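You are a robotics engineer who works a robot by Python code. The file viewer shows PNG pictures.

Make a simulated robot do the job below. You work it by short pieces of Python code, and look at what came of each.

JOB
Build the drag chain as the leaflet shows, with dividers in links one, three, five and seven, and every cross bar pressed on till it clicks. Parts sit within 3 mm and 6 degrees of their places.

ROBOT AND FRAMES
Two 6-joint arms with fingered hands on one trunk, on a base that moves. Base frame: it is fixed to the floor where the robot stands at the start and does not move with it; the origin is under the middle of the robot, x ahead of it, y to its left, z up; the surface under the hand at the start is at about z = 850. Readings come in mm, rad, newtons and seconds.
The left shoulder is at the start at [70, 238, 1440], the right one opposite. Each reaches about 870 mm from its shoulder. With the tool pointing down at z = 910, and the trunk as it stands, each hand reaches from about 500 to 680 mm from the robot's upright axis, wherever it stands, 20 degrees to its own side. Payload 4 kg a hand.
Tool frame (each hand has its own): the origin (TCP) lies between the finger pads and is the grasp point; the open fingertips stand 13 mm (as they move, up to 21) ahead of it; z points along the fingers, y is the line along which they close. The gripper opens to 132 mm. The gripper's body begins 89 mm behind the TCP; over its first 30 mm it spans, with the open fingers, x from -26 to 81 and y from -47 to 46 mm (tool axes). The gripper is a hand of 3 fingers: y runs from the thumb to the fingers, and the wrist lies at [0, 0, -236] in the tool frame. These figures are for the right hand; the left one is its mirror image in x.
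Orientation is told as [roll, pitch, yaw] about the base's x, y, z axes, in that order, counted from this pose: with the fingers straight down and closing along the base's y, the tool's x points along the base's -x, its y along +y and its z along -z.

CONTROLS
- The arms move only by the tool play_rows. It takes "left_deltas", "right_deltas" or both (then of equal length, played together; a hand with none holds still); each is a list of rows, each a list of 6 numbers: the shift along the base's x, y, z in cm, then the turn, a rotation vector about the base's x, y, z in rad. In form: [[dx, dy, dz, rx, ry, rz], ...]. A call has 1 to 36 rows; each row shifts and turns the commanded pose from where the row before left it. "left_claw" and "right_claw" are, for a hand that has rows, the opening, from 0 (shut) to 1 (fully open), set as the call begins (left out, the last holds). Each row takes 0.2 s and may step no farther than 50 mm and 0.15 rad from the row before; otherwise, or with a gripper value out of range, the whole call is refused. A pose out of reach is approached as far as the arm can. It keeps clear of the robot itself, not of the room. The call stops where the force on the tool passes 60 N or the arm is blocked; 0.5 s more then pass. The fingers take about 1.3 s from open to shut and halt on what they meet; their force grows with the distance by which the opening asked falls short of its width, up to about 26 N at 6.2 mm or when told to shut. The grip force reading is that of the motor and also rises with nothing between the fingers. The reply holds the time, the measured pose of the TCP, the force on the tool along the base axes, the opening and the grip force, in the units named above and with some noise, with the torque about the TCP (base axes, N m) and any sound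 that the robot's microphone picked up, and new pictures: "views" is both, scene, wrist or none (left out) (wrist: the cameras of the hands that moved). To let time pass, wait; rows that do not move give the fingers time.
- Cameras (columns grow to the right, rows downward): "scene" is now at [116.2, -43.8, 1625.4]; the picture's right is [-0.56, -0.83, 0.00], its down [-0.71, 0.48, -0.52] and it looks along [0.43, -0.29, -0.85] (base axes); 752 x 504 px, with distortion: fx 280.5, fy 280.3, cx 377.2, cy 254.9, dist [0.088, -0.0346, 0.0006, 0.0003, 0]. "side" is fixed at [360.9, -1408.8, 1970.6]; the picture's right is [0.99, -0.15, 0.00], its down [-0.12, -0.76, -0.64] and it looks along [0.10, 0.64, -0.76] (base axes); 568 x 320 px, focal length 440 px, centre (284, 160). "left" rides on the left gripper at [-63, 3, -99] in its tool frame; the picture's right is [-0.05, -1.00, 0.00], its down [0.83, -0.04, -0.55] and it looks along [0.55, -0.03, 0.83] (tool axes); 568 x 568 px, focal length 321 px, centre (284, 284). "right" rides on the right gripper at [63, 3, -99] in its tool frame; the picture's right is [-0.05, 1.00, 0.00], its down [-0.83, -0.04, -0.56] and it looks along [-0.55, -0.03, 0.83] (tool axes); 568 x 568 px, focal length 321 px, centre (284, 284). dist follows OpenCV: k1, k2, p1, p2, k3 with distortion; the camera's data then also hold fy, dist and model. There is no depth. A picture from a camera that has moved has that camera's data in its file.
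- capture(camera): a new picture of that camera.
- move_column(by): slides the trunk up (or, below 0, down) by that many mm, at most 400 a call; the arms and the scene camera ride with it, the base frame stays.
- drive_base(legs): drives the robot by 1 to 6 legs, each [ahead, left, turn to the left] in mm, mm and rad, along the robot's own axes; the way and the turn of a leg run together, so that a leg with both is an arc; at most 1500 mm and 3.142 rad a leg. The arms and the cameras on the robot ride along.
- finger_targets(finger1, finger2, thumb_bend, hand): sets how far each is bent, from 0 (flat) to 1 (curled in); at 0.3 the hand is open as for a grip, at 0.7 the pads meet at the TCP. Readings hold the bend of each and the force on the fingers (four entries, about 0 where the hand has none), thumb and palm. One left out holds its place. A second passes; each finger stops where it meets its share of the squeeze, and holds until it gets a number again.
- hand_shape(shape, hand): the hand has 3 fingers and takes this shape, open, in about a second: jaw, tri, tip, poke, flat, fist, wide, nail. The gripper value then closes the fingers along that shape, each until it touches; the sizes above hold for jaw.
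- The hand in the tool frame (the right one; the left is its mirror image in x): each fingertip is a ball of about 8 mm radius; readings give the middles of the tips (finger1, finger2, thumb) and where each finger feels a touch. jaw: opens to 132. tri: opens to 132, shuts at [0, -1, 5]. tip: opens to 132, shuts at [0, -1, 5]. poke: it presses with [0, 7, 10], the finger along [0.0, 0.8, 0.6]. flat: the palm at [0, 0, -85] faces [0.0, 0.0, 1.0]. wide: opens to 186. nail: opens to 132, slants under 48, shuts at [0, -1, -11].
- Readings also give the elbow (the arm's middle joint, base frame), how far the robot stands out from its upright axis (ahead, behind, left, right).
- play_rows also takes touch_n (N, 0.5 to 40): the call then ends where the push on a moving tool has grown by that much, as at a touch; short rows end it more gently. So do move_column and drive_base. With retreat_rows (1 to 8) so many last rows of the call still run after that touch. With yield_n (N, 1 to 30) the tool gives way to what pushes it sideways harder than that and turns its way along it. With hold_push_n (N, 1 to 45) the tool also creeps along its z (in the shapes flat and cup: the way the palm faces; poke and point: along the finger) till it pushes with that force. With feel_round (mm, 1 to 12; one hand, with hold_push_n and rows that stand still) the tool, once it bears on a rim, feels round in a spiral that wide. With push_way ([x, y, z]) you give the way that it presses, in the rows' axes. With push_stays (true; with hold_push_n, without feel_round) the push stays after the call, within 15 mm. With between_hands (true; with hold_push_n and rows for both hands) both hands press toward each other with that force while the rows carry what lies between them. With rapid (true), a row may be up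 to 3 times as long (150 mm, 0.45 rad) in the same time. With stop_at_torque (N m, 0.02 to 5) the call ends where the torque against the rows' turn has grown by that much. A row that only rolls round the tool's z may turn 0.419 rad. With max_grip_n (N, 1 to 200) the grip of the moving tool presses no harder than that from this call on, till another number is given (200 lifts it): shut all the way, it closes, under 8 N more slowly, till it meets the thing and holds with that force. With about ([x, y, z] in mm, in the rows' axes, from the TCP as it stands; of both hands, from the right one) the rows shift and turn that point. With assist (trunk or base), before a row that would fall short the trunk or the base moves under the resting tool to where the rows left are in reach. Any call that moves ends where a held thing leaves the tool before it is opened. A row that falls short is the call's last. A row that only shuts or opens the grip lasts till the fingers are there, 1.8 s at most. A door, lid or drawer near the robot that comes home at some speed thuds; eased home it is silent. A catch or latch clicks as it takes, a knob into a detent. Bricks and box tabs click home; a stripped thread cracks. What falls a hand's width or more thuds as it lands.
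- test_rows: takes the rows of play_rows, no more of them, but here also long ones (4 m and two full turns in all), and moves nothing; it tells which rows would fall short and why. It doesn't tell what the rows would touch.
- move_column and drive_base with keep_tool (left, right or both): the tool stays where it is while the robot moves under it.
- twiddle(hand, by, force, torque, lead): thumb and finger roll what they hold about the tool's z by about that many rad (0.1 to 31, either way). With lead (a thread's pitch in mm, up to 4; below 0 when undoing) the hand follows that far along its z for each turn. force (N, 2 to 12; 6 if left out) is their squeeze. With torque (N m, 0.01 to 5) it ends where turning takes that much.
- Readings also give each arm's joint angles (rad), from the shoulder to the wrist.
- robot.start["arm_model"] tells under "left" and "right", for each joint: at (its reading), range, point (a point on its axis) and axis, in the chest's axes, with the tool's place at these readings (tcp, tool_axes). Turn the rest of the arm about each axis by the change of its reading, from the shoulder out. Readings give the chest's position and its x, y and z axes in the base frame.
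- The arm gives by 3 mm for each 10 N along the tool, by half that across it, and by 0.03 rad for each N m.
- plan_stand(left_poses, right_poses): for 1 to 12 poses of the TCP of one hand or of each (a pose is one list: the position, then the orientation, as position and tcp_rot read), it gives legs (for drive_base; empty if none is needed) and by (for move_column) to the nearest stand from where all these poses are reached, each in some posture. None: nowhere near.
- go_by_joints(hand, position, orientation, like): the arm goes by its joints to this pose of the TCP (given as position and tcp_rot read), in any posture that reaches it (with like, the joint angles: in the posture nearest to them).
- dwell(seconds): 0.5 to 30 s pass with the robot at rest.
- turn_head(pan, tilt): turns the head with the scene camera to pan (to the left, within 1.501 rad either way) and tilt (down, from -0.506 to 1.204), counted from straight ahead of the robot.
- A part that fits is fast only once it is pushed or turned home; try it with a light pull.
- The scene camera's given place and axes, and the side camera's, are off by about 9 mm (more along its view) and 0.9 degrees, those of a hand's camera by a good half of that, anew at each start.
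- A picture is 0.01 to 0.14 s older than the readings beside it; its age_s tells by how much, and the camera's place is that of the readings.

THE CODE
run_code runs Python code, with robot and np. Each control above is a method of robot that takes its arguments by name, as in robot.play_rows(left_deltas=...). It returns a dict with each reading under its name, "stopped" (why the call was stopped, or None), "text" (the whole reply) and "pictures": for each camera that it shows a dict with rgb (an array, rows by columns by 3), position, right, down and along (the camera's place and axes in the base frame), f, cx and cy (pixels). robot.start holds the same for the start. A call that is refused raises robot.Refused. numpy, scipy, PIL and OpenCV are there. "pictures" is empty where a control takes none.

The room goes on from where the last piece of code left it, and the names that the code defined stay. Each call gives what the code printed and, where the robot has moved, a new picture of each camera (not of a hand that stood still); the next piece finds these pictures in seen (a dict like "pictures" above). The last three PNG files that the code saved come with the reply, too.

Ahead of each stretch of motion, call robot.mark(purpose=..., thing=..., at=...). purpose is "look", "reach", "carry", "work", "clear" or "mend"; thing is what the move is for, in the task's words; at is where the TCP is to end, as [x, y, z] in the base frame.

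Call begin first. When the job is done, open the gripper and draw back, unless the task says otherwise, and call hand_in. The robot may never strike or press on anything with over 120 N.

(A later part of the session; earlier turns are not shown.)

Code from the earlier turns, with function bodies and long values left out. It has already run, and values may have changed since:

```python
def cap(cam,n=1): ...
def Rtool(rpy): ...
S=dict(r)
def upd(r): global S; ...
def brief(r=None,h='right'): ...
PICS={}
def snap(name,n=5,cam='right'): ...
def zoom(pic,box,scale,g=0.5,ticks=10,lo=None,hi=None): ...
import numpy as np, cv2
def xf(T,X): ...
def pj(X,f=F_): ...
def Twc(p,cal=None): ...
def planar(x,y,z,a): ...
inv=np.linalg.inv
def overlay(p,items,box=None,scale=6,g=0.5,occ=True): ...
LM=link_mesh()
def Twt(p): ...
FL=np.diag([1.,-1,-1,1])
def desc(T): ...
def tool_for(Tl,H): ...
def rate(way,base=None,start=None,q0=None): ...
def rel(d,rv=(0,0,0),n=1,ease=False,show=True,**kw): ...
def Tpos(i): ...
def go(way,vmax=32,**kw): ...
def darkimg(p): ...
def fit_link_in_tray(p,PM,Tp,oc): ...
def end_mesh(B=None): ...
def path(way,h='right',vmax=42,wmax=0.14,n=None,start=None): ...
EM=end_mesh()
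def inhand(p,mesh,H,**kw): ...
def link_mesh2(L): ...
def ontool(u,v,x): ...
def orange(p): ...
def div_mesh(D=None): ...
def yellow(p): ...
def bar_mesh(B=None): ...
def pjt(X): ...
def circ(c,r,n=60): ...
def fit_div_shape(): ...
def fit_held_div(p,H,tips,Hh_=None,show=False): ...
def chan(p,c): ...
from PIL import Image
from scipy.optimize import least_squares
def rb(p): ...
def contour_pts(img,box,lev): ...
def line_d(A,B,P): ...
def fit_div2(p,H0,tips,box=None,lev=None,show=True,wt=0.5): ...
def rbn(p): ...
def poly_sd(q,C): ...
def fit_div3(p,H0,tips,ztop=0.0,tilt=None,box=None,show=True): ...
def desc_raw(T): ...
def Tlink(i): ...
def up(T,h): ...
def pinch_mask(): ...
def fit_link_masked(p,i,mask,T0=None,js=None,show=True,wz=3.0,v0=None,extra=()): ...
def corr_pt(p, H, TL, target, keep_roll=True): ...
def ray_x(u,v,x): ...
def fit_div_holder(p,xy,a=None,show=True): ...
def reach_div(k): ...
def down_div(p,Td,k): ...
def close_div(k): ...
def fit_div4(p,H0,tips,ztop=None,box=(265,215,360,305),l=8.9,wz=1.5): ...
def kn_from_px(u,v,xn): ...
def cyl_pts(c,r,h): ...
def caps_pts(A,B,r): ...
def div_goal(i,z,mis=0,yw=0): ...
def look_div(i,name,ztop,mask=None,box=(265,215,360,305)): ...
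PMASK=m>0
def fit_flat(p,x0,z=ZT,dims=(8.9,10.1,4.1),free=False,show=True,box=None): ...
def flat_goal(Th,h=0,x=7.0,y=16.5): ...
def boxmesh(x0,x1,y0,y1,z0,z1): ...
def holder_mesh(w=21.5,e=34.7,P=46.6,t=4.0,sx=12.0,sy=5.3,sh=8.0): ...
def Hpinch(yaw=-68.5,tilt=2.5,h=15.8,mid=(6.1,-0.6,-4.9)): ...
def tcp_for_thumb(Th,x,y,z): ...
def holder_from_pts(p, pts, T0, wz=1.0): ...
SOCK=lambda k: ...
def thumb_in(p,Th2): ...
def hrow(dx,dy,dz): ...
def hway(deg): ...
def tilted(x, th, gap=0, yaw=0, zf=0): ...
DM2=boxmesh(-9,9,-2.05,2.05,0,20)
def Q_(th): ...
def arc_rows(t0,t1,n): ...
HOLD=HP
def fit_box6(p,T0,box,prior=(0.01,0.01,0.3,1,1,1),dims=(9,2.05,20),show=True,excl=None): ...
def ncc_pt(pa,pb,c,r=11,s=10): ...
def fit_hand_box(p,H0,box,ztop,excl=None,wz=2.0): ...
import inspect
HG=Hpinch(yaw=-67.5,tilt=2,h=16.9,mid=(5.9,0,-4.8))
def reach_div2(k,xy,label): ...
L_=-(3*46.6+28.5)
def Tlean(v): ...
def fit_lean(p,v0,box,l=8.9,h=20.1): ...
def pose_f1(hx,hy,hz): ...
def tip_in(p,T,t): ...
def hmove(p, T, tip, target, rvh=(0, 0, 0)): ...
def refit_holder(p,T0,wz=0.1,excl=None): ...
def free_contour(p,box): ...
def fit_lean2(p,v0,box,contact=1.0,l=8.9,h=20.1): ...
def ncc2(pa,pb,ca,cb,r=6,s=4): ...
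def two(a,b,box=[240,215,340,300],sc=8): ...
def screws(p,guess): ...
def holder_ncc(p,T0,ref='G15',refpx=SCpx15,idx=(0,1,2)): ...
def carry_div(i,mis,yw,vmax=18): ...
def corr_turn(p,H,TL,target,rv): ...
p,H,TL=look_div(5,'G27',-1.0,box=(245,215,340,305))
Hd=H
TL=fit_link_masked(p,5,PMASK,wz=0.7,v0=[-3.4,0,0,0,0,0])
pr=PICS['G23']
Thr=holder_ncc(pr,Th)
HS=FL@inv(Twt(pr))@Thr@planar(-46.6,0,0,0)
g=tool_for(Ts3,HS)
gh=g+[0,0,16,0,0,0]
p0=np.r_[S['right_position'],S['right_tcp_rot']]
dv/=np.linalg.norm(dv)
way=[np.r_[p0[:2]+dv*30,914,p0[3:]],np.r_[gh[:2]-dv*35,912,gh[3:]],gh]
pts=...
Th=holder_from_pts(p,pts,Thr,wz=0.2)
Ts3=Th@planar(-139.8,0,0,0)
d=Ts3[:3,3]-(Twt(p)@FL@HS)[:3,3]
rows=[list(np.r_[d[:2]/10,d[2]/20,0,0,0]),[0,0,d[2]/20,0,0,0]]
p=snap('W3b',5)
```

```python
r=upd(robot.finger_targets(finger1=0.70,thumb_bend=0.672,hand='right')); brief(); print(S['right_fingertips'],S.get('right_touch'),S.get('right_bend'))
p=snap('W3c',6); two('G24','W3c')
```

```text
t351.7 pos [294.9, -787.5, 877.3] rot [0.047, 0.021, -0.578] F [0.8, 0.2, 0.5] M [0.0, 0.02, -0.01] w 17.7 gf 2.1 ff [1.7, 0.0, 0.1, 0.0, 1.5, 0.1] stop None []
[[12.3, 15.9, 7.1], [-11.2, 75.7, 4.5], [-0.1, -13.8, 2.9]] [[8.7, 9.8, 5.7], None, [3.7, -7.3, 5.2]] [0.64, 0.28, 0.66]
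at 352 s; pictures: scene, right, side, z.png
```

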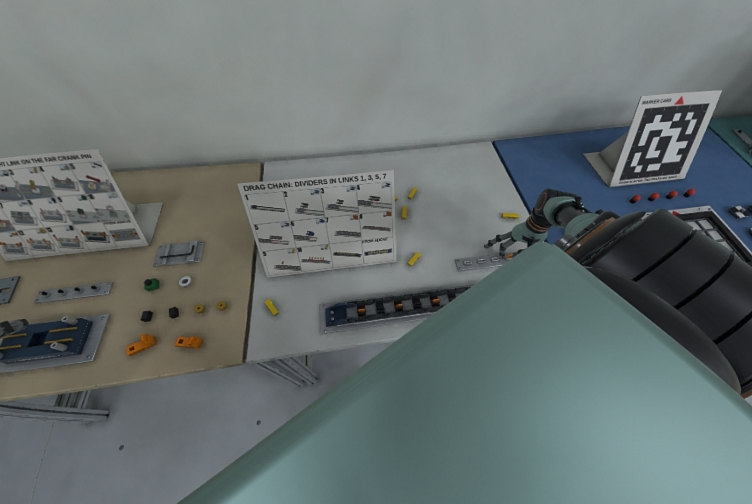

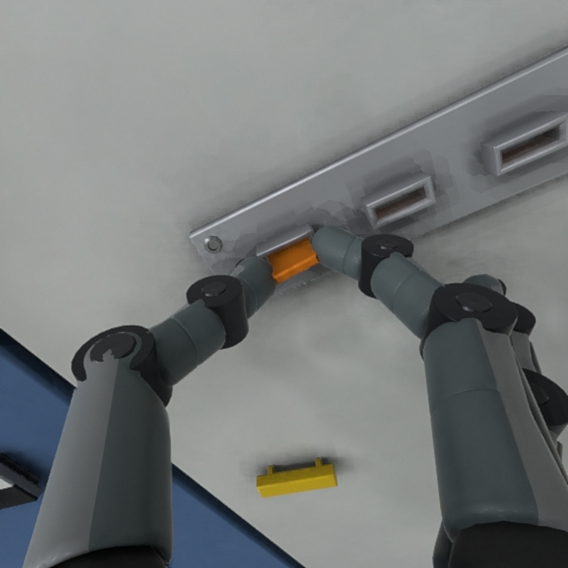

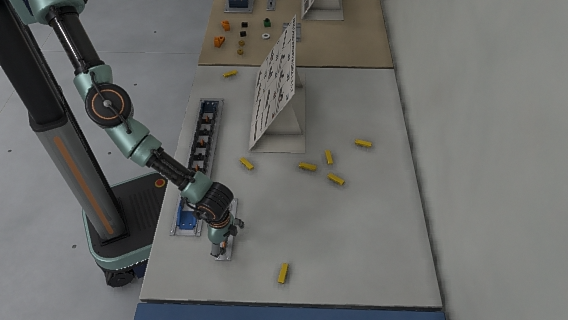

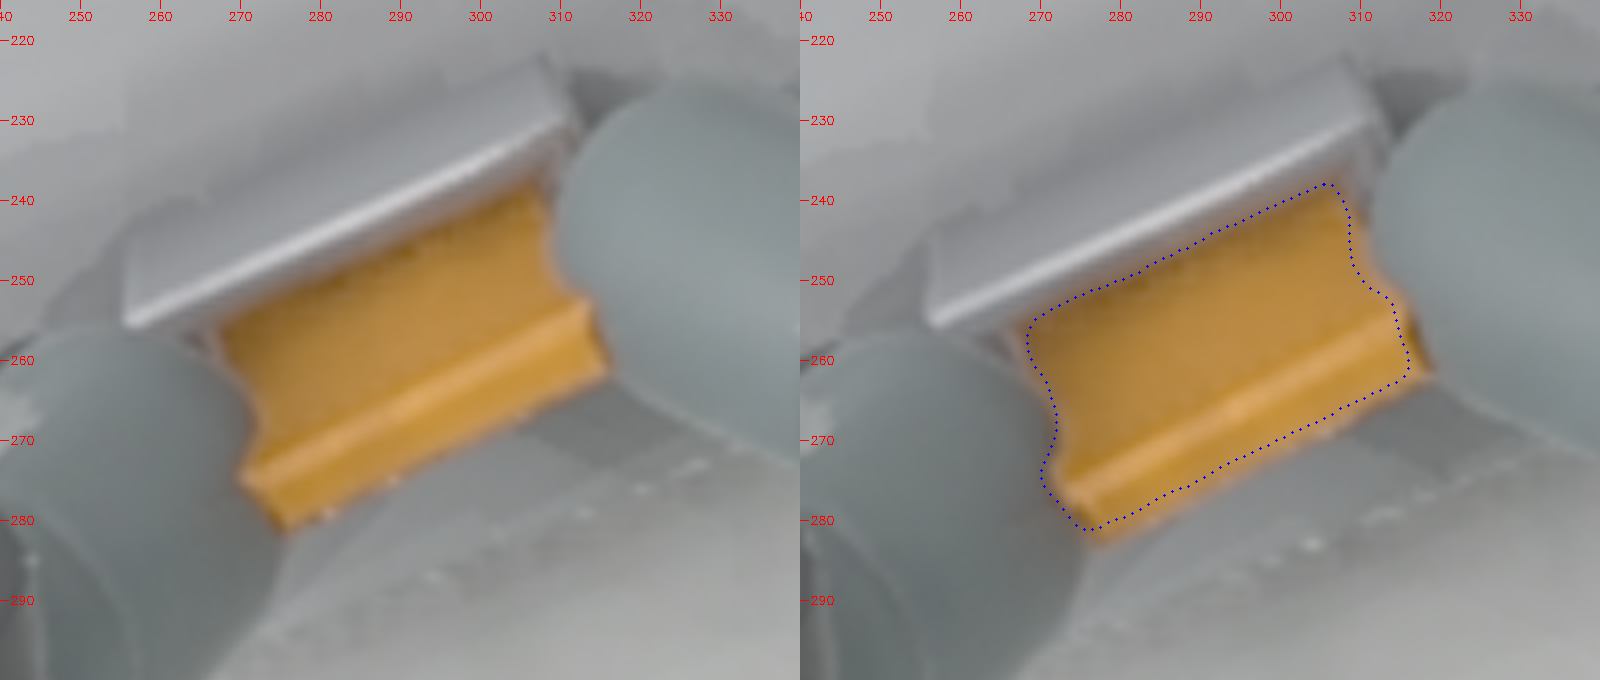

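```python
r=upd(robot.finger_targets(finger1=0.70,thumb_bend=0.672,hand='right')); brief(); print(S['right_fingertips'],S.get('right_touch'),S.get('right_bend'))
robot.mark(purpose='carry',thing='divider for link seven',at=list(tool_for(div_goal(7,3),HG)[:3]))
r=rel([0,0,18],n=4,ease=True); print(S['right_fingertips'],S.get('right_touch'))
p=snap('W3d',8); two('G25','W3d')
Hd,im=fit_div4(p,HG,S['right_fingertips'],ztop=-1.0,box=(245,215,340,305))
```

```text
t352.6 pos [294.8, -787.4, 877.3] rot [0.047, 0.021, -0.578] F [0.8, 0.4, -0.5] M [0.02, 0.0, 0.01] w 16.8 gf 2.9 ff [3.0, 0.1, 0.0, 0.1, 2.2, 0.1] stop None []
[[12.2, 14.7, 6.9], [-11.2, 75.7, 4.5], [-0.1, -15.4, 4.1]] [[10.1, 8.7, 7.7], None, [3.5, -7.3, 4.8]] [0.65, 0.28, 0.66]
t353.8 pos [296.5, -787.4, 893.4] rot [0.044, 0.023, -0.578] F [-0.1, -0.6, -0.3] M [-0.02, -0.01, 0.0] w 16.8 gf 2.9 ff [2.5, 0.1, 0.0, 0.0, 2.5, 0.0] stop None ["right joints allow a turn about the tool's z of: [4.538, -1.396]"]
[[12.2, 14.7, 6.9], [-11.2, 75.7, 4.5], [-0.1, -15.4, 4.1]] [[8.9, 8.1, 6.4], None, [2.6, -7.8, 5.1]]
held [  4.99   1.32 -21.02   0.42   7.09 -66.6 ] n 206 med 0.11 tips [[15.7, 0.4, 16.2], [-16.9, 1.0, 14.9]] top [ 5.8 -1.  -1. ]
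at 354 s; pictures: scene, right, side, z.png
```

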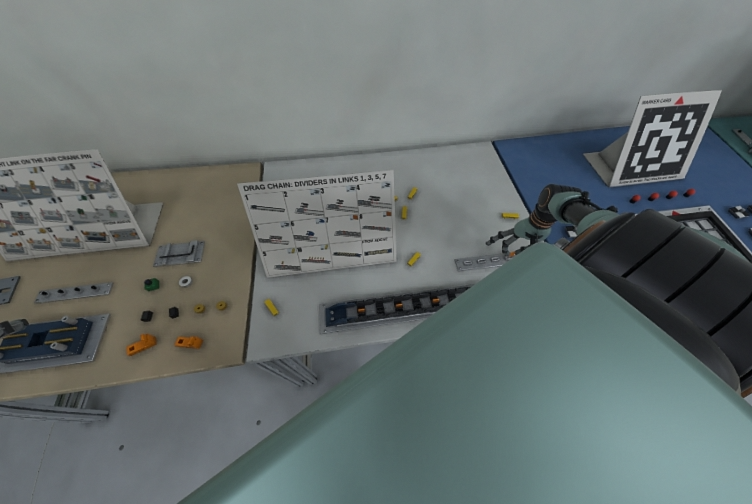

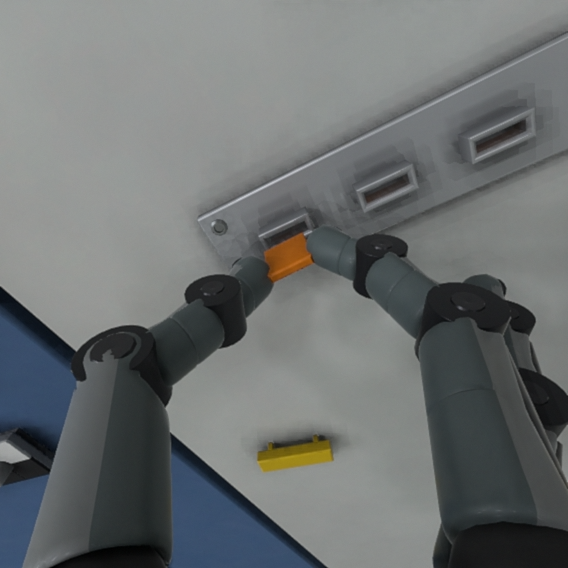

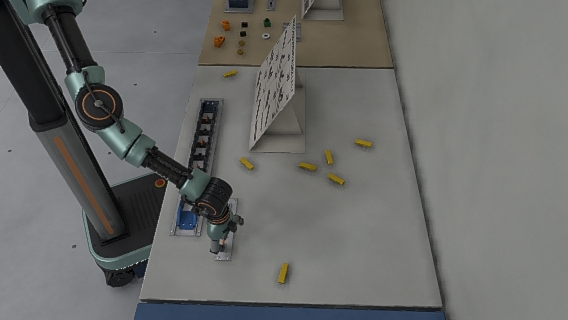

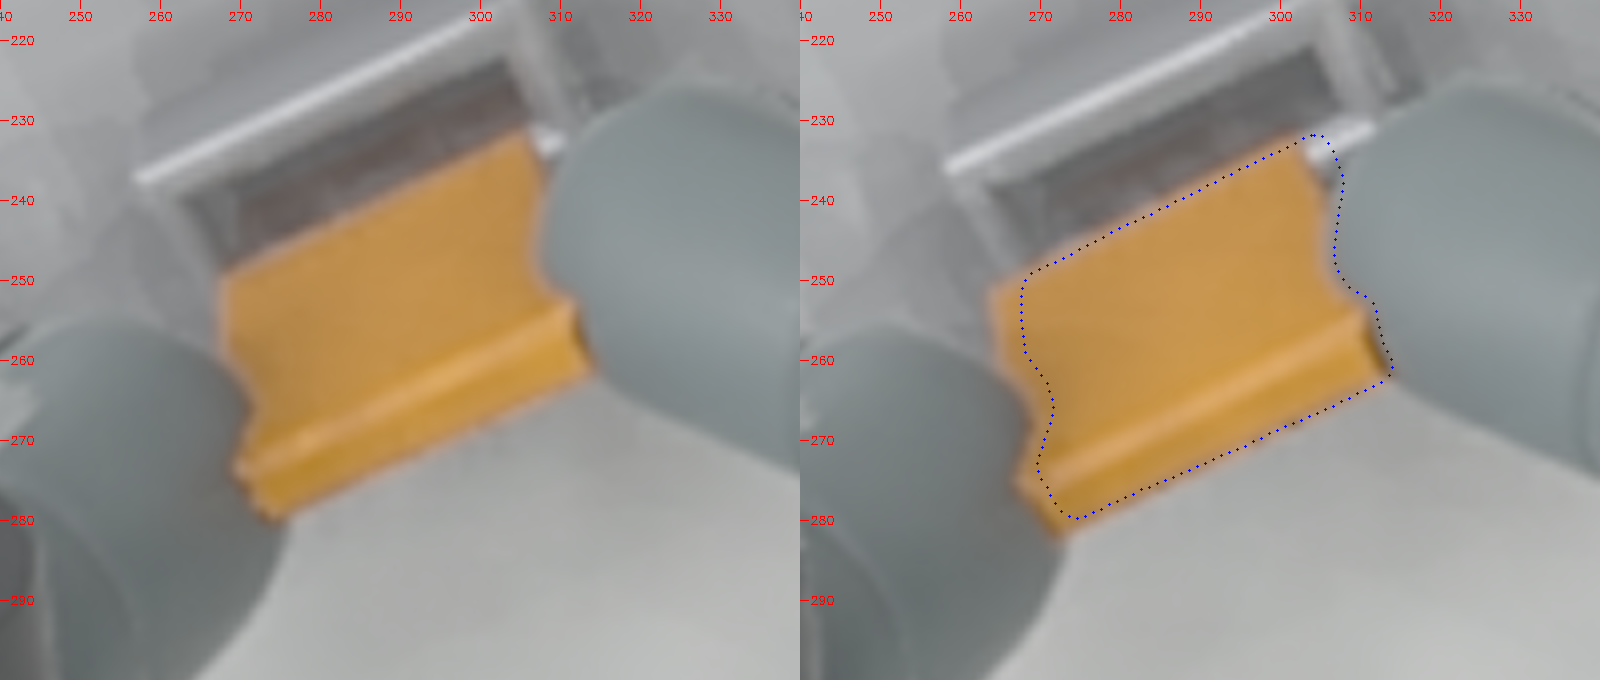

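```python
def look_div(i,name,ztop,v0=None,box=(245,215,340,305)):
    p=snap(name,6)
    H,im=fit_div4(p,Hd,S['right_fingertips'],ztop=ztop,box=box)
    TL=fit_link_masked(p,i,PMASK,wz=0.7,v0=v0)
    print('divider in link',desc(inv(TL)@Twt(p)@FL@H))
    Image.fromarray(np.hstack([overlay(p,[(LM,TL)],box=[240,195,360,305],scale=8)[:810],im[:810]]).astype(np.uint8)).save('z.png')
    return p,H,TL
g=tool_for(Tlink(7)@planar(-3.6,-0.3,0,0)@inv(Tlink(7))@div_goal(7,3,1.5,0),Hd); gh=g+[0,0,22,0,0,0]
p0=np.r_[S['right_position'],S['right_tcp_rot']]; dv=gh[:2]-p0[:2]; dv/=np.linalg.norm(dv)
way=[np.r_[p0[:2]+dv*30,915,p0[3:]*0.9+gh[3:]*0.1],np.r_[gh[:2]-dv*22,916,gh[3:]],gh]
print(g.round(3),rate(way), EM.edg.reshape(-1,3).max(0),EM.edg.reshape(-1,3).min(0))
go(way,vmax=18,check=True); print(S['right_fingertips'])
p,H,TL=look_div(7,'W3e',-1.0,v0=[-3.6,-0.3,0,0,0,0])
```

```text
[ 209.17 -604.17  879.58    0.09    0.03   -0.59] {'n': 6, 'err': 0.2, 'q1': -0.79, 'q2': (0.93, 1.16), 'q4': (0.69, 1.67), 'q6': -1.07, 'q7': (-1.53, -0.66), 'arm': 312, 'hand': 175} [42.39 27.79 28.64] [-49.76 -27.79   0.  ]
t355.4 pos [269.2, -729.6, 916.9] rot [0.056, 0.024, -0.585] F [0.2, 0.2, -0.1] M [-0.01, 0.02, -0.02] w 11.6 gf 0.0 ff [0.0, 0.1, 0.0, 0.1, 0.0, 0.0] stop stopped in row 7 (right hand): the held thing left the tool; the commanded pose is now the measured one ["right joints allow a turn about the tool's z of: [4.014, -1.745]", 'stopped in row 7 (right hand): the held thing left the tool; the commanded pose is now the measured one']
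Traceback (most recent call last):
  File "code219", line 12, in <module>
    go(way,vmax=18,check=True); print(S['right_fingertips'])
    ~~^^^^^^^^^^^^^^^^^^^^^^^^
  File "code57", line 10, in go
    if r['stopped'] and not kw.get('touch_n'): raise RuntimeError(r['stopped'])
                                               ^^^^^^^^^^^^^^^^^^^^^^^^^^^^^^^^
RuntimeError: stopped in row 7 (right hand): the held thing left the tool; the commanded pose is now the measured one
at 355 s; pictures: scene, right, side
```

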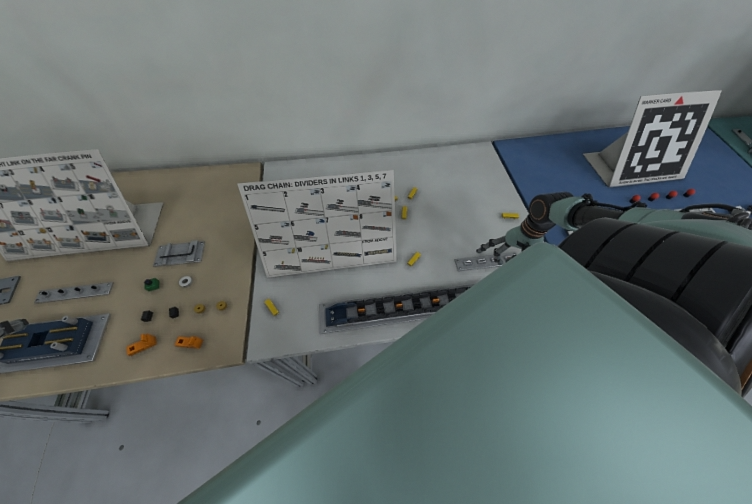

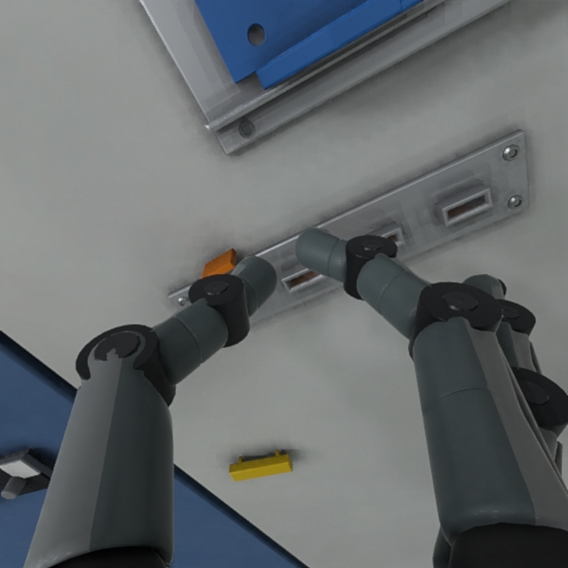

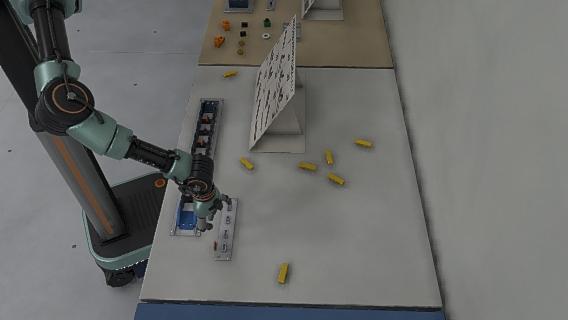

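```python
ps=cap('side',8); p=snap('H1',6)
Image.fromarray(np.hstack([zoom(ps,[195,215,245,270],14,0.8)[:770],zoom(p,[160,220,290,330],7)[:770]]).astype(np.uint8)).save('z.png')
print(S['right_fingertips'],S['right_bend']); print(S['text'])
```

```text
[[12.2, 10.0, 5.4], [-11.2, 75.7, 4.5], [0.3, -15.2, 3.8]] [0.69, 0.28, 0.67]
clock: 355.4
left_position: [260.7, 317.7, 1237.5]
left_tcp_rot: [0.002, -0.598, 0.282]
left_force: [0.0, 0.5, 0.1]
left_moment: [0.0, 0.01, -0.02]
left_grip_width: 131.9
left_gripper_force: 0.0
left_shape: jaw
left_bend: [0.3, 0.3, 0.3]
left_finger forces: [0.0, 0.0, 0.0, 0.0, 0.0, 0.1]
left_fingertips: [[-11.6, 74.3, 5.3], [12.1, 74.3, 4.8], [-0.3, -74.7, 4.1]]
left_joint angles: [0.143, 0.953, 0.0, 2.142, 0.822, -1.482, 2.03]
left_elbow: [-155.2, 323.7, 1309.8]
right_position: [269.2, -729.6, 916.9]
right_tcp_rot: [0.056, 0.024, -0.585]
right_force: [0.2, 0.2, -0.1]
right_moment: [-0.01, 0.02, -0.02]
right_grip_width: 11.6
right_gripper_force: 0.0
right_shape: fingers
right_bend: [0.69, 0.28, 0.67]
right_finger forces: [0.0, 0.1, 0.0, 0.1, 0.0, 0.0]
right_fingertips: [[12.2, 10.0, 5.4], [-11.2, 75.7, 4.5], [0.3, -15.2, 3.8]]
right_joint angles: [-0.543, 1.112, 0.0, 1.239, 1.403, -0.906, -1.131]
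right_elbow: [24.8, -689.8, 1355.1]
right joints allow a turn about the tool's z of: [4.014, -1.745]
trunk travel left (down, up): [-936.0, 4.0]
robot x, y, heading: [-143.6, -189.7, 0.279]
stands out: [552.0, 261.0, 578.0, 694.0]
chest position: [-141.1, -193.3, 1489.3]
chest axes: [[0.9616, 0.2745, -0.0015], [-0.2745, 0.9616, 0.0008], [0.0017, -0.0003, 1.0]]
head pan, tilt: [-0.599, 1.021]
stopped in row 7 (right hand): the held thing left the tool; the commanded pose is now the measured one
at 355 s; pictures: z.png
```

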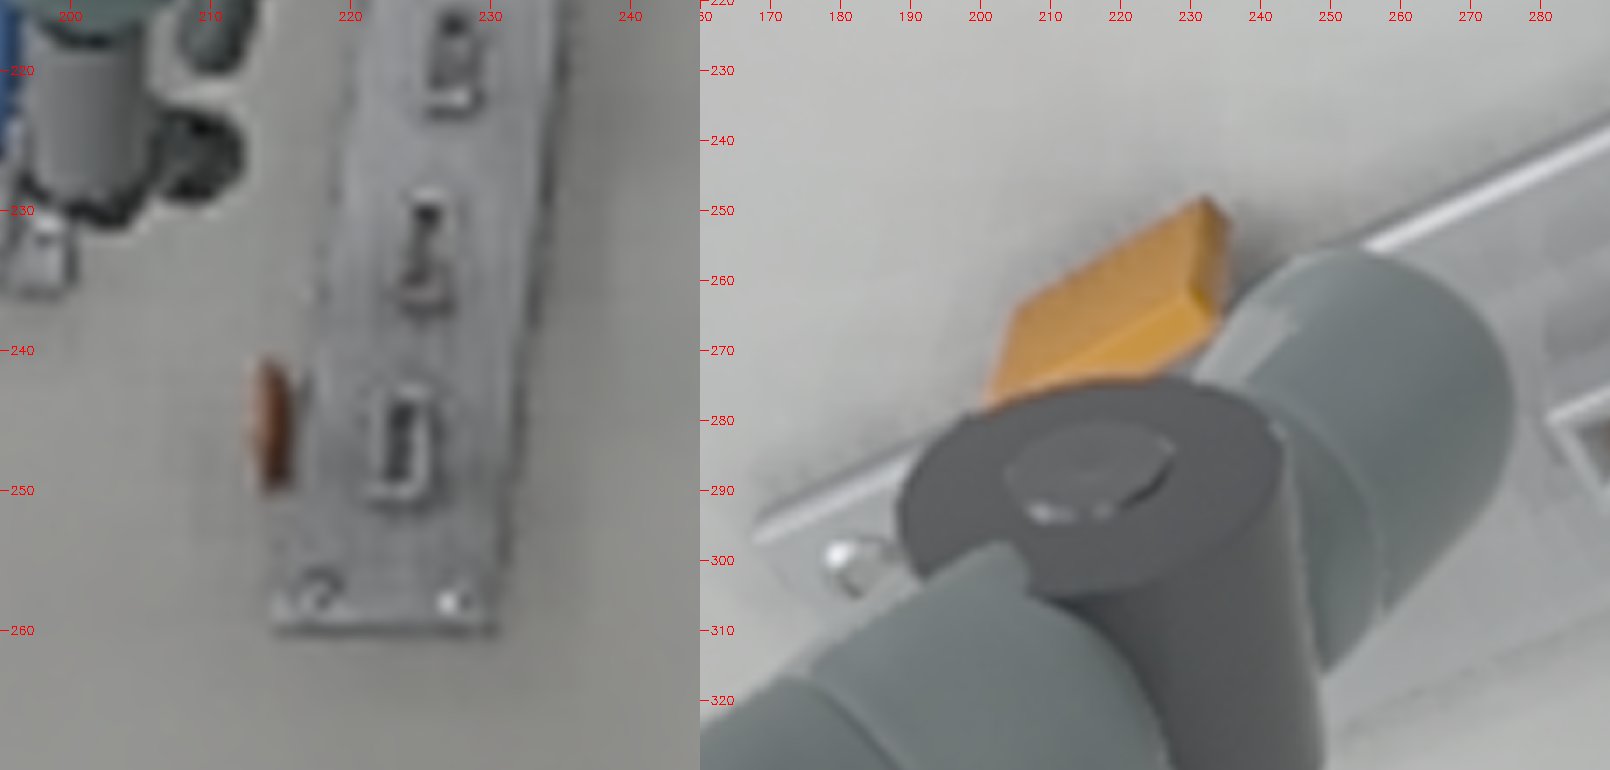

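```python
p=PICS['H1']
Th=holder_from_pts(p,[((511,152.5),(28.5,13.85,1.5)),((515,201.5),(28.5,-13.85,1.5)),((182.5,301.3),(L_,13.85,1.5))],Th,wz=0.5)
def fit_stand(p,v0,box,l=8.9,h=20.1,z=-4.8,show=True):
    C,free=free_contour(p,box)
    K=np.array([[sx*l,sy*2.05,zz] for sx in (-1,1) for sy in (-1,1) for zz in (0,h)]); Tcw=inv(Twc(p)); v=np.array(v0,float)
    for fs in (3,1,0.4):
        def f(v):
            r=poly_sd(pj(xf(Tcw@Th@planar(v[0],v[1],z,v[2]),K)),C)+0.1; r=np.where(free,r,np.maximum(r,0))
            return np.sign(r)*fs*np.sqrt(np.log1p((r/fs)**2))
        o=least_squares(f,v,x_scale=[1,1,.03]); v=o.x
    if show: print('stand',l,h,v[:2].round(1),np.rad2deg(v[2]).round(1),'rms',np.sqrt(np.mean(o.fun[free]**2)).round(2),free.sum())
    return v,K
ims=[]
for l,h in [(8.9,20.1),(10.05,17.8)]:
    v,K=fit_stand(p,[-140,26,0.05],[190,238,245,290],l,h)
    M=boxmesh(-l,l,-2.05,2.05,0,h) if len(inspect.signature(boxmesh).parameters)>=6 else None
    im=zoom(p,[190,238,250,295],14); q=pj(xf(inv(Twc(p))@Th@planar(v[0],v[1],-4.8,v[2]),K))
    for a in range(8):
        for b in range(a):
            if (a^b) in (1,2,4): cv2.line(im,tuple(((q[a]-[190,238])*14).round().astype(int).tolist()),tuple(((q[b]-[190,238])*14).round().astype(int).tolist()),(0,0,255),1)
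    ims.append(im)
Image.fromarray(np.hstack(ims).astype(np.uint8)).save('z.png')
```

```text
holder [ 0.99 -1.89 -1.46 -0.  ] [ 0.   0.2  0.1 -0.3 -0.2  0.2 -0.7 -0.2]
stand 8.9 20.1 [-133.7   26.7] 0.5 rms 0.41 111
stand 10.05 17.8 [-134.1   26.3] 4.9 rms 0.23 111
at 355 s; pictures: z.png
```

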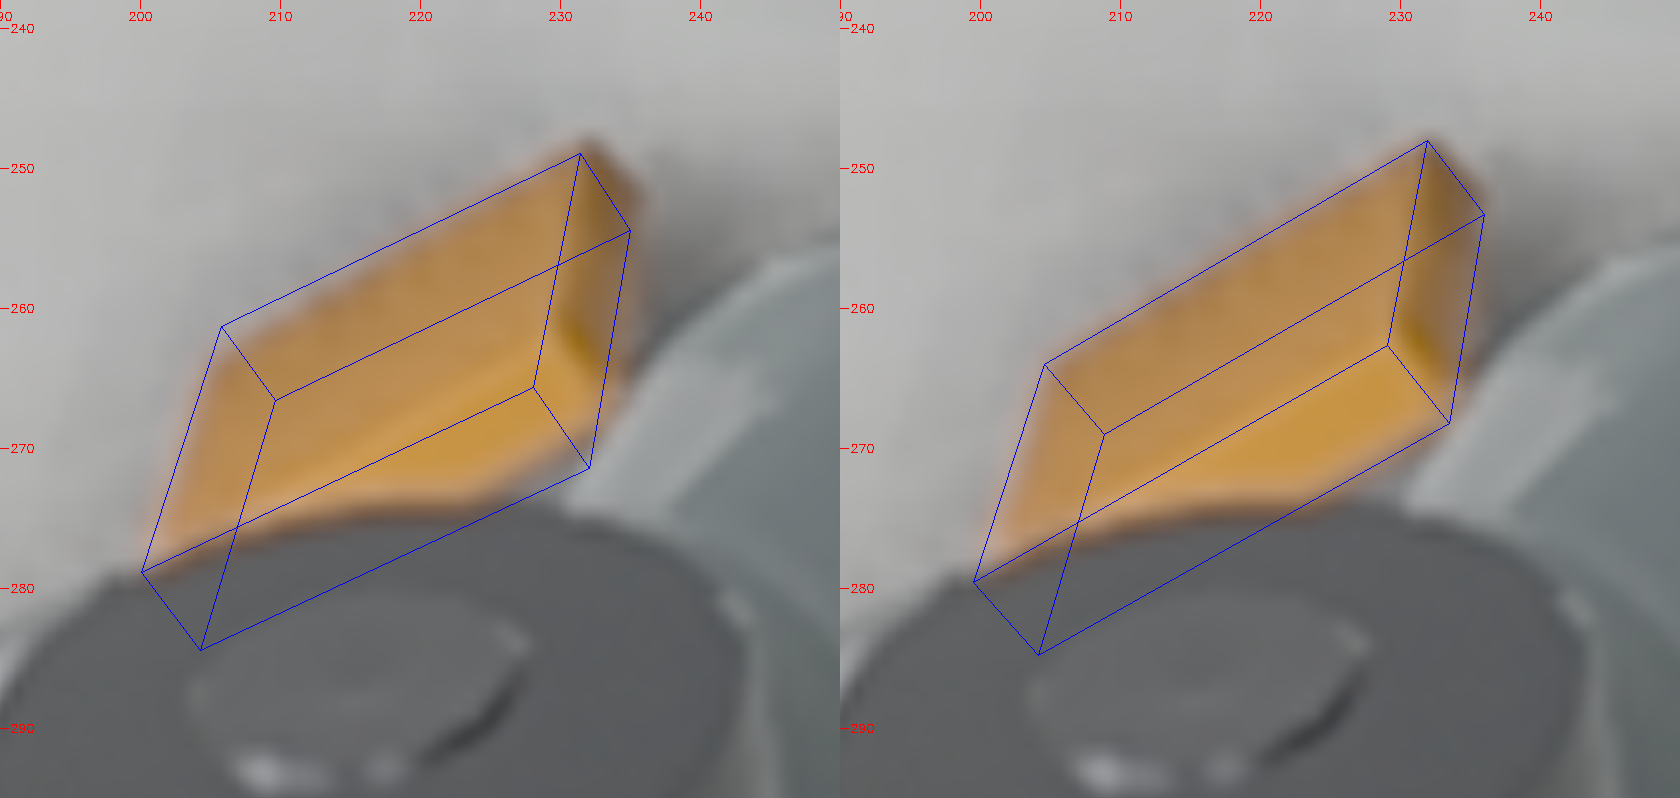

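```python
vS=v.copy(); print(vS)
Tst=Th@planar(vS[0],vS[1],-4.8,vS[2])          # standing on its long edge: x long (20.1), z 17.8
PF=np.array([-6,-1.5,4.8])
psi=np.arctan2(Tst[1,0],Tst[0,0])-np.pi/2-np.deg2rad(54); print(np.rad2deg(psi))
Rf=Rtool([0,0,psi]); g=np.r_[xf(Tst,np.array([[6.5,0,14.7]]))[0]-Rf@PF,0,0,psi]; gh=g+[0,0,15,0,0,0]
print(g,rate([gh+[0,10,15,0,0,0.05],gh]),rate([g],start=gh))
robot.mark(purpose='mend',thing='fallen divider',at=list(g[:3]))
r=upd(robot.finger_targets(finger1=0.22,finger2=0.68,thumb_bend=0.668,hand='right')); print(S['right_fingertips'])
go([gh+[0,10,14,0,0,0.07],gh],vmax=25,check=True); print(S['right_fingertips'],S['right_bend'])
p=snap('H2',6)
Image.fromarray(zoom(p,[200,200,380,340],6).astype(np.uint8)).save('z.png')
```

```text
[-134.06   26.31    0.09]
-59.932993696119546
[ 265.99 -761.68  867.38    0.      0.     -1.05] {'n': 5, 'err': 0.2, 'q1': -0.52, 'q2': (0.95, 1.09), 'q4': (1.0, 1.24), 'q6': -0.97, 'q7': (-1.14, -0.77), 'arm': 344, 'hand': 241} {'n': 1, 'err': 0.0, 'q1': -0.33, 'q2': (0.91, 0.95), 'q4': (0.92, 1.0), 'q6': -0.97, 'q7': (-0.86, -0.81), 'arm': 349, 'hand': 282}
[[12.2, 30.1, 9.7], [-11.3, 56.0, 9.9], [0.2, -16.2, 4.1]]
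t358.2 pos [263.8, -762.6, 881.6] rot [-0.003, 0.004, -1.046] F [0.4, 0.7, -0.5] M [0.03, 0.02, -0.05] w 61.9 gf 0.1 ff [0.0, 0.0, 0.0, 0.0, 0.0, 0.1] stop None ["right joints allow a turn about the tool's z of: [3.665, -2.094]"]
[[12.0, 59.7, 9.6], [-11.6, 26.0, 9.6], [0.2, -16.2, 4.1]] [0.38, 0.58, 0.66]
at 358 s; pictures: scene, right, side, z.png
```

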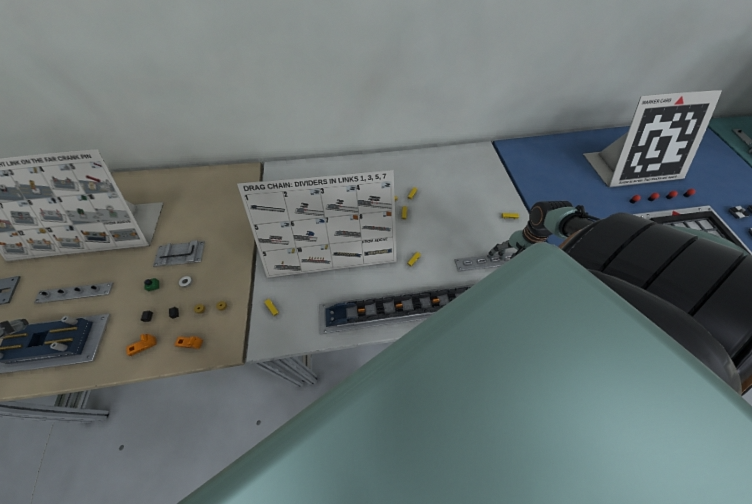

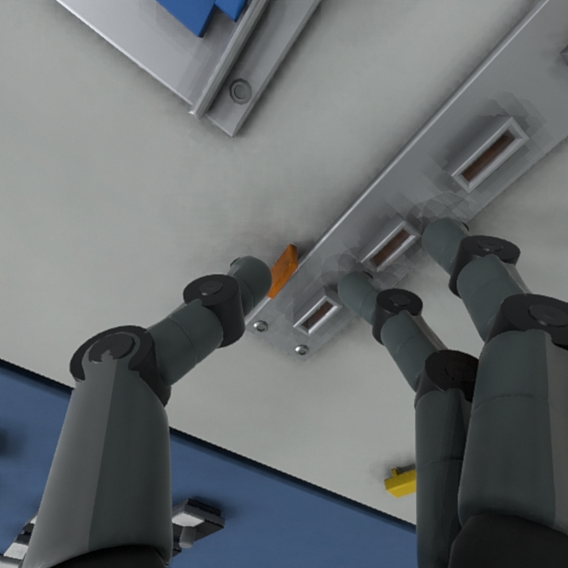

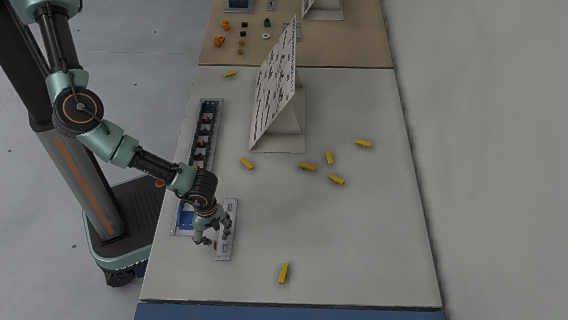

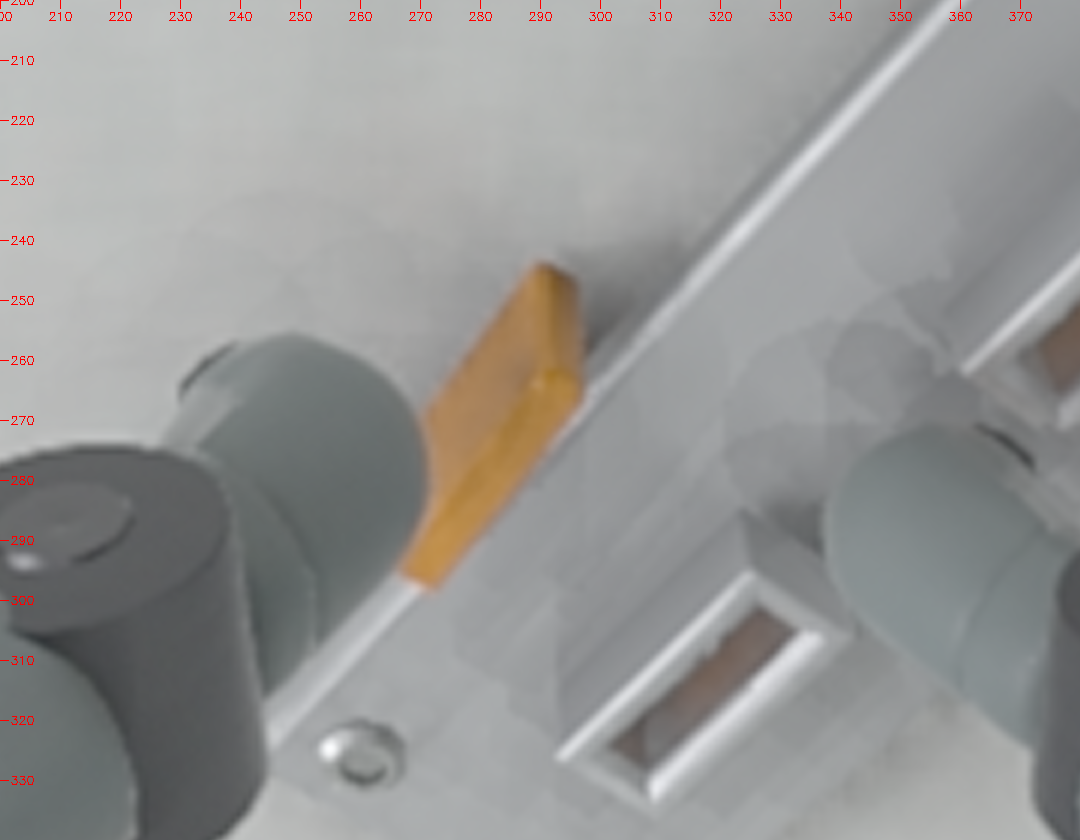

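```python
p=PICS['H2']
Image.fromarray(np.hstack([zoom(p,[440,105,540,205],7,0.8),zoom(p,[245,270,345,370],7,0.8)]).astype(np.uint8)).save('z2.png')
Image.fromarray(overlay(p,[(HOLD,Th)],box=[230,100,545,370],scale=4,occ=False).astype(np.uint8)).save('z.png')
```

```text
at 358 s; pictures: z2.png, z.png
```

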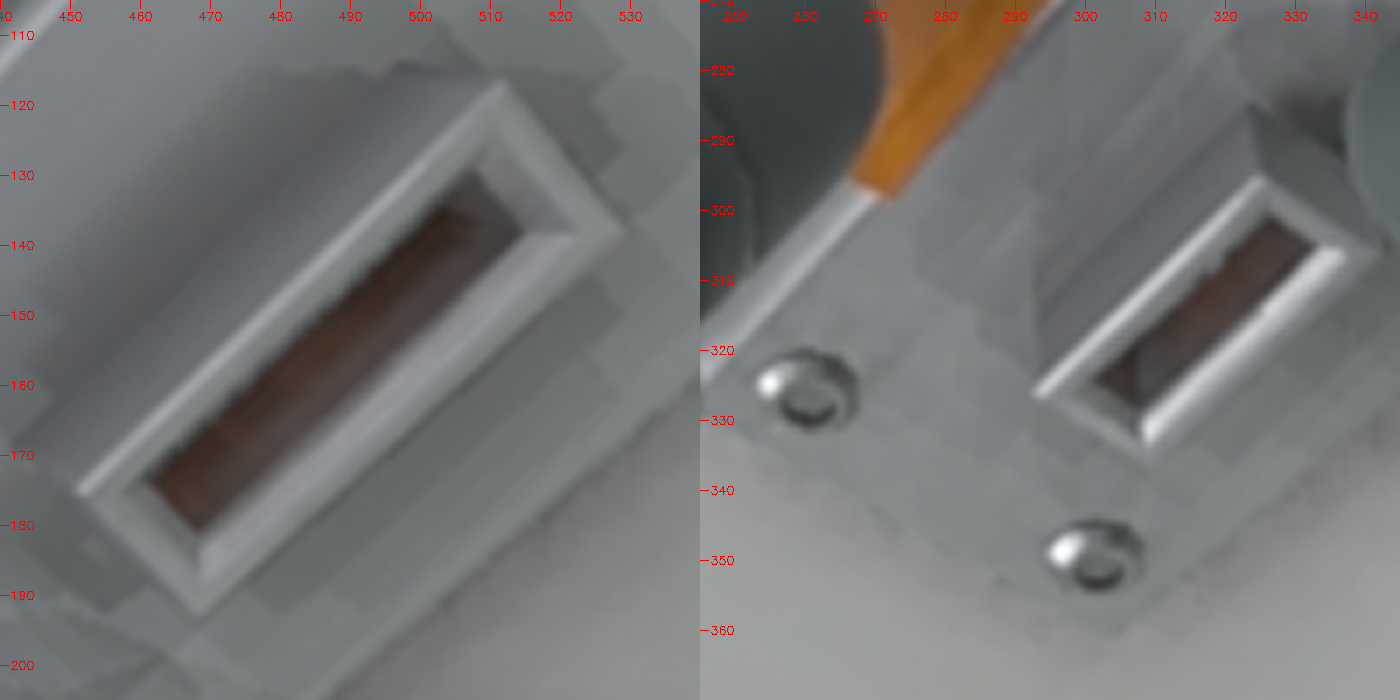

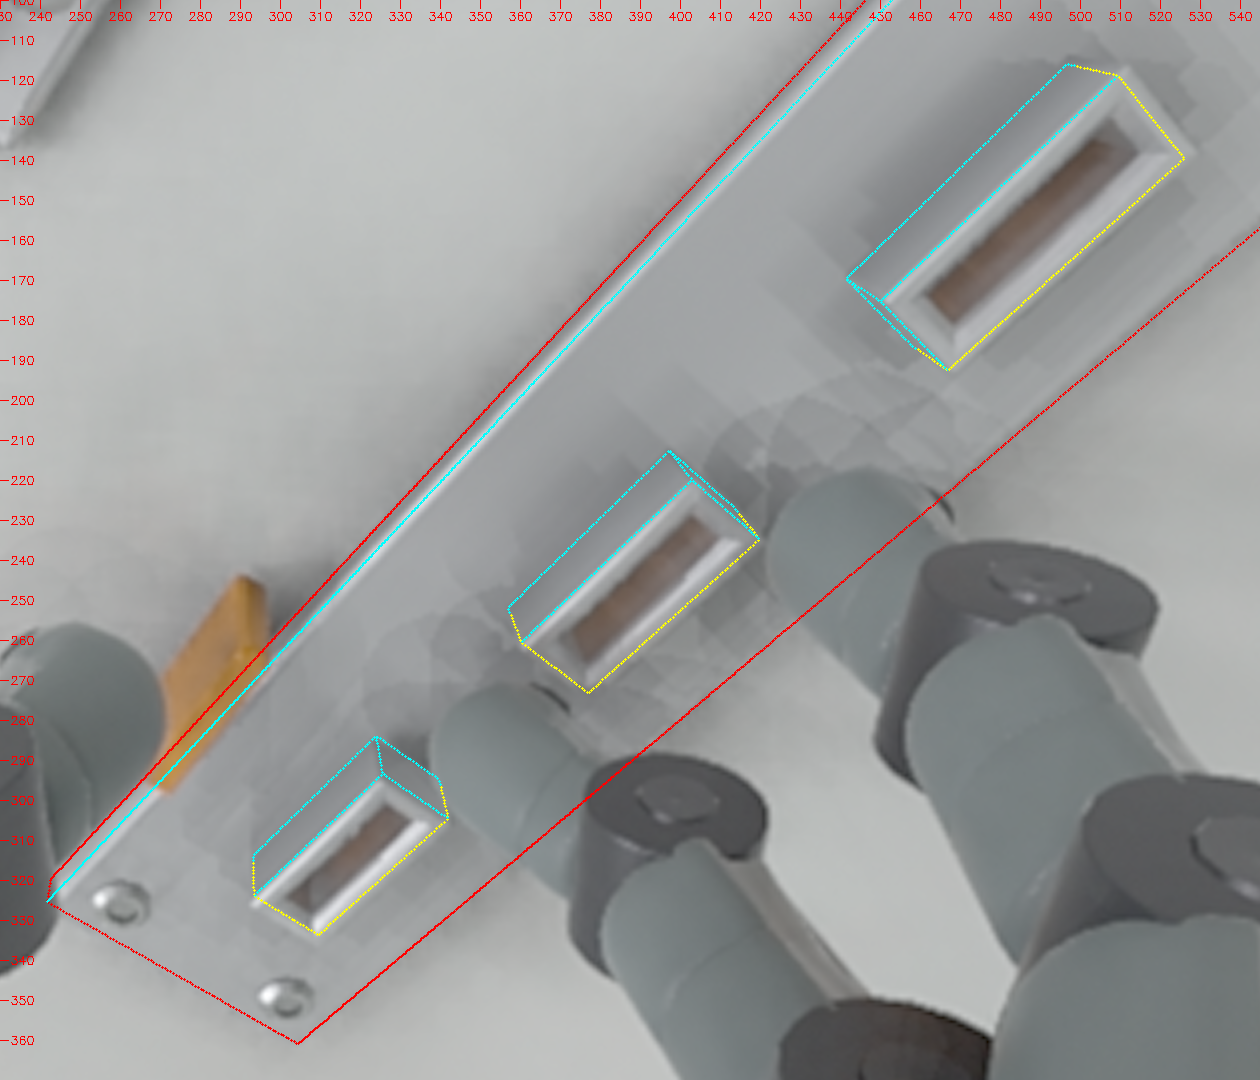

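```python
p=PICS['H2']
pts=[((450.7,175),(-58.6,5.3,8)),((511.7,116),(-34.6,5.3,8)),((529.5,138),(-34.6,-5.3,8)),((468.3,193),(-58.6,-5.3,8)),((292.5,326),(-151.8,5.3,8)),((325,294.5),(-127.8,5.3,8)),((342,305.5),(-127.8,-5.3,8)),((309,335.5),(-151.8,-5.3,8)),((260.3,326.3),(L_,13.85,1.5)),((301.7,349.8),(L_,-13.85,1.5))]
Th=holder_from_pts(p,pts,Th,wz=0.1)
vS,K=fit_stand(p,vS,[258,235,305,305],10.05,17.8); Tst=Th@planar(vS[0],vS[1],-4.8,vS[2])
for nm,t in [('PF',PF),('f2 open',[-11.8,13,5.5]),('f2 open dip',[-11.8,14,9.6]),('th',[0.2,-15.7,4.2]),('f2 now',[-11.6,26,9.6])]: print(nm,tip_in(p,Tst,t),tip_in(p,Th,t))
def wire(p,T,K,box,sc):
    im=zoom(p,box,sc); q=pj(xf(inv(Twc(p))@T,K))
    for a in range(8):
        for b in range(a):
            if (a^b) in (1,2,4): cv2.line(im,tuple(((q[a]-box[:2])*sc).round().astype(int).tolist()),tuple(((q[b]-box[:2])*sc).round().astype(int).tolist()),(0,0,255),1)
    return im
Image.fromarray(wire(p,Tst,K,[250,230,320,310],12).astype(np.uint8)).save('z.png')
```

```text
holder [0.34 0.79 1.64 0.  ] [ 0.7 -0.6  0.2  1.  -0.8  0.   0.2 -1.   0.3 -1.   0.2 -0.3 -0.1 -0.1  0.  -0.7  0.1  1.5 -0.9  1.3  0.2  0.1]
stand 10.05 17.8 [-132.6   27.8] 5.3 rms 0.2 156
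PF [ 4.2 -0.  28. ] [-128.4   28.2   23.2]
f2 open [  7.9 -15.2  27.3] [-123.3   13.4   22.5]
f2 open dip [  8.5 -16.   23.2] [-122.6   12.7   18.4]
th [ 0.9 15.1 28.7] [-133.    43.    23.9]
f2 now [ 15.7 -25.6  23.2] [-114.6    3.8   18.4]
at 358 s; pictures: z.png
```

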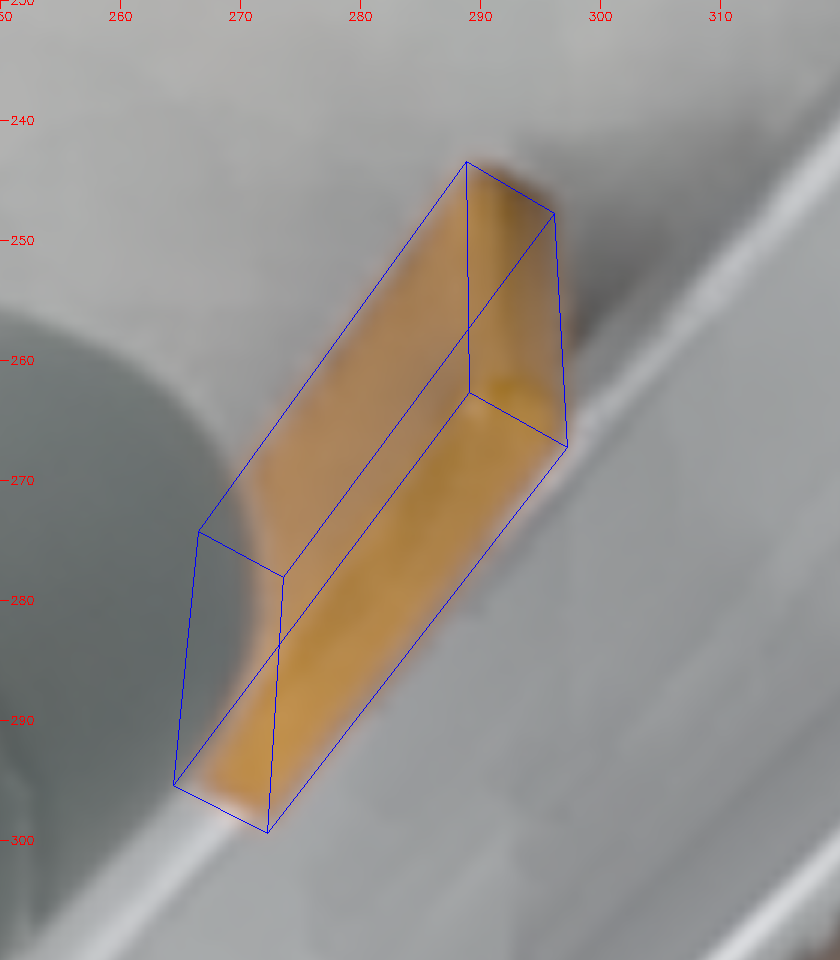

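```python
def srow(T,dx,dy,dz): return list(np.r_[T[:3,:3]@np.array([dx,dy,dz])/10,0,0,0])
r=upd(robot.play_rows(right_deltas=[srow(Tst,2.2,-3.2,0.5)])); brief(); print(S['right_fingertips'])
r=upd(robot.finger_targets(finger1=0.22,finger2=0.722,thumb_bend=0.643,hand='right')); print(S['right_fingertips'],S['right_bend'])
for k in range(3):
    if abs(S['right_bend'][1]-0.712)<0.015: break
    r=upd(robot.dwell(seconds=0.5)); print(S['right_fingertips'],S['right_bend'])
p=snap('H3',6)
Image.fromarray(wire(p,Tst,K,[220,220,360,330],8).astype(np.uint8)).save('z.png')
```

```text
t358.9 pos [267.1, -760.3, 882.8] rot [-0.005, 0.001, -1.043] F [0.3, 0.5, 0.1] M [0.01, 0.0, 0.01] w 75.8 gf 0.1 ff [0.0, 0.0, 0.0, 0.0, 0.0, 0.0] stop None ["right joints allow a turn about the tool's z of: [3.665, -2.094]"]
[[12.1, 74.5, 4.9], [-12.0, 16.0, 9.3], [0.2, -16.2, 4.1]]
[[11.4, 82.9, 2.3], [-12.7, 3.7, 3.1], [0.1, -18.4, 4.3]] [0.22, 0.72, 0.64]
at 360 s; pictures: scene, right, side, z.png
```

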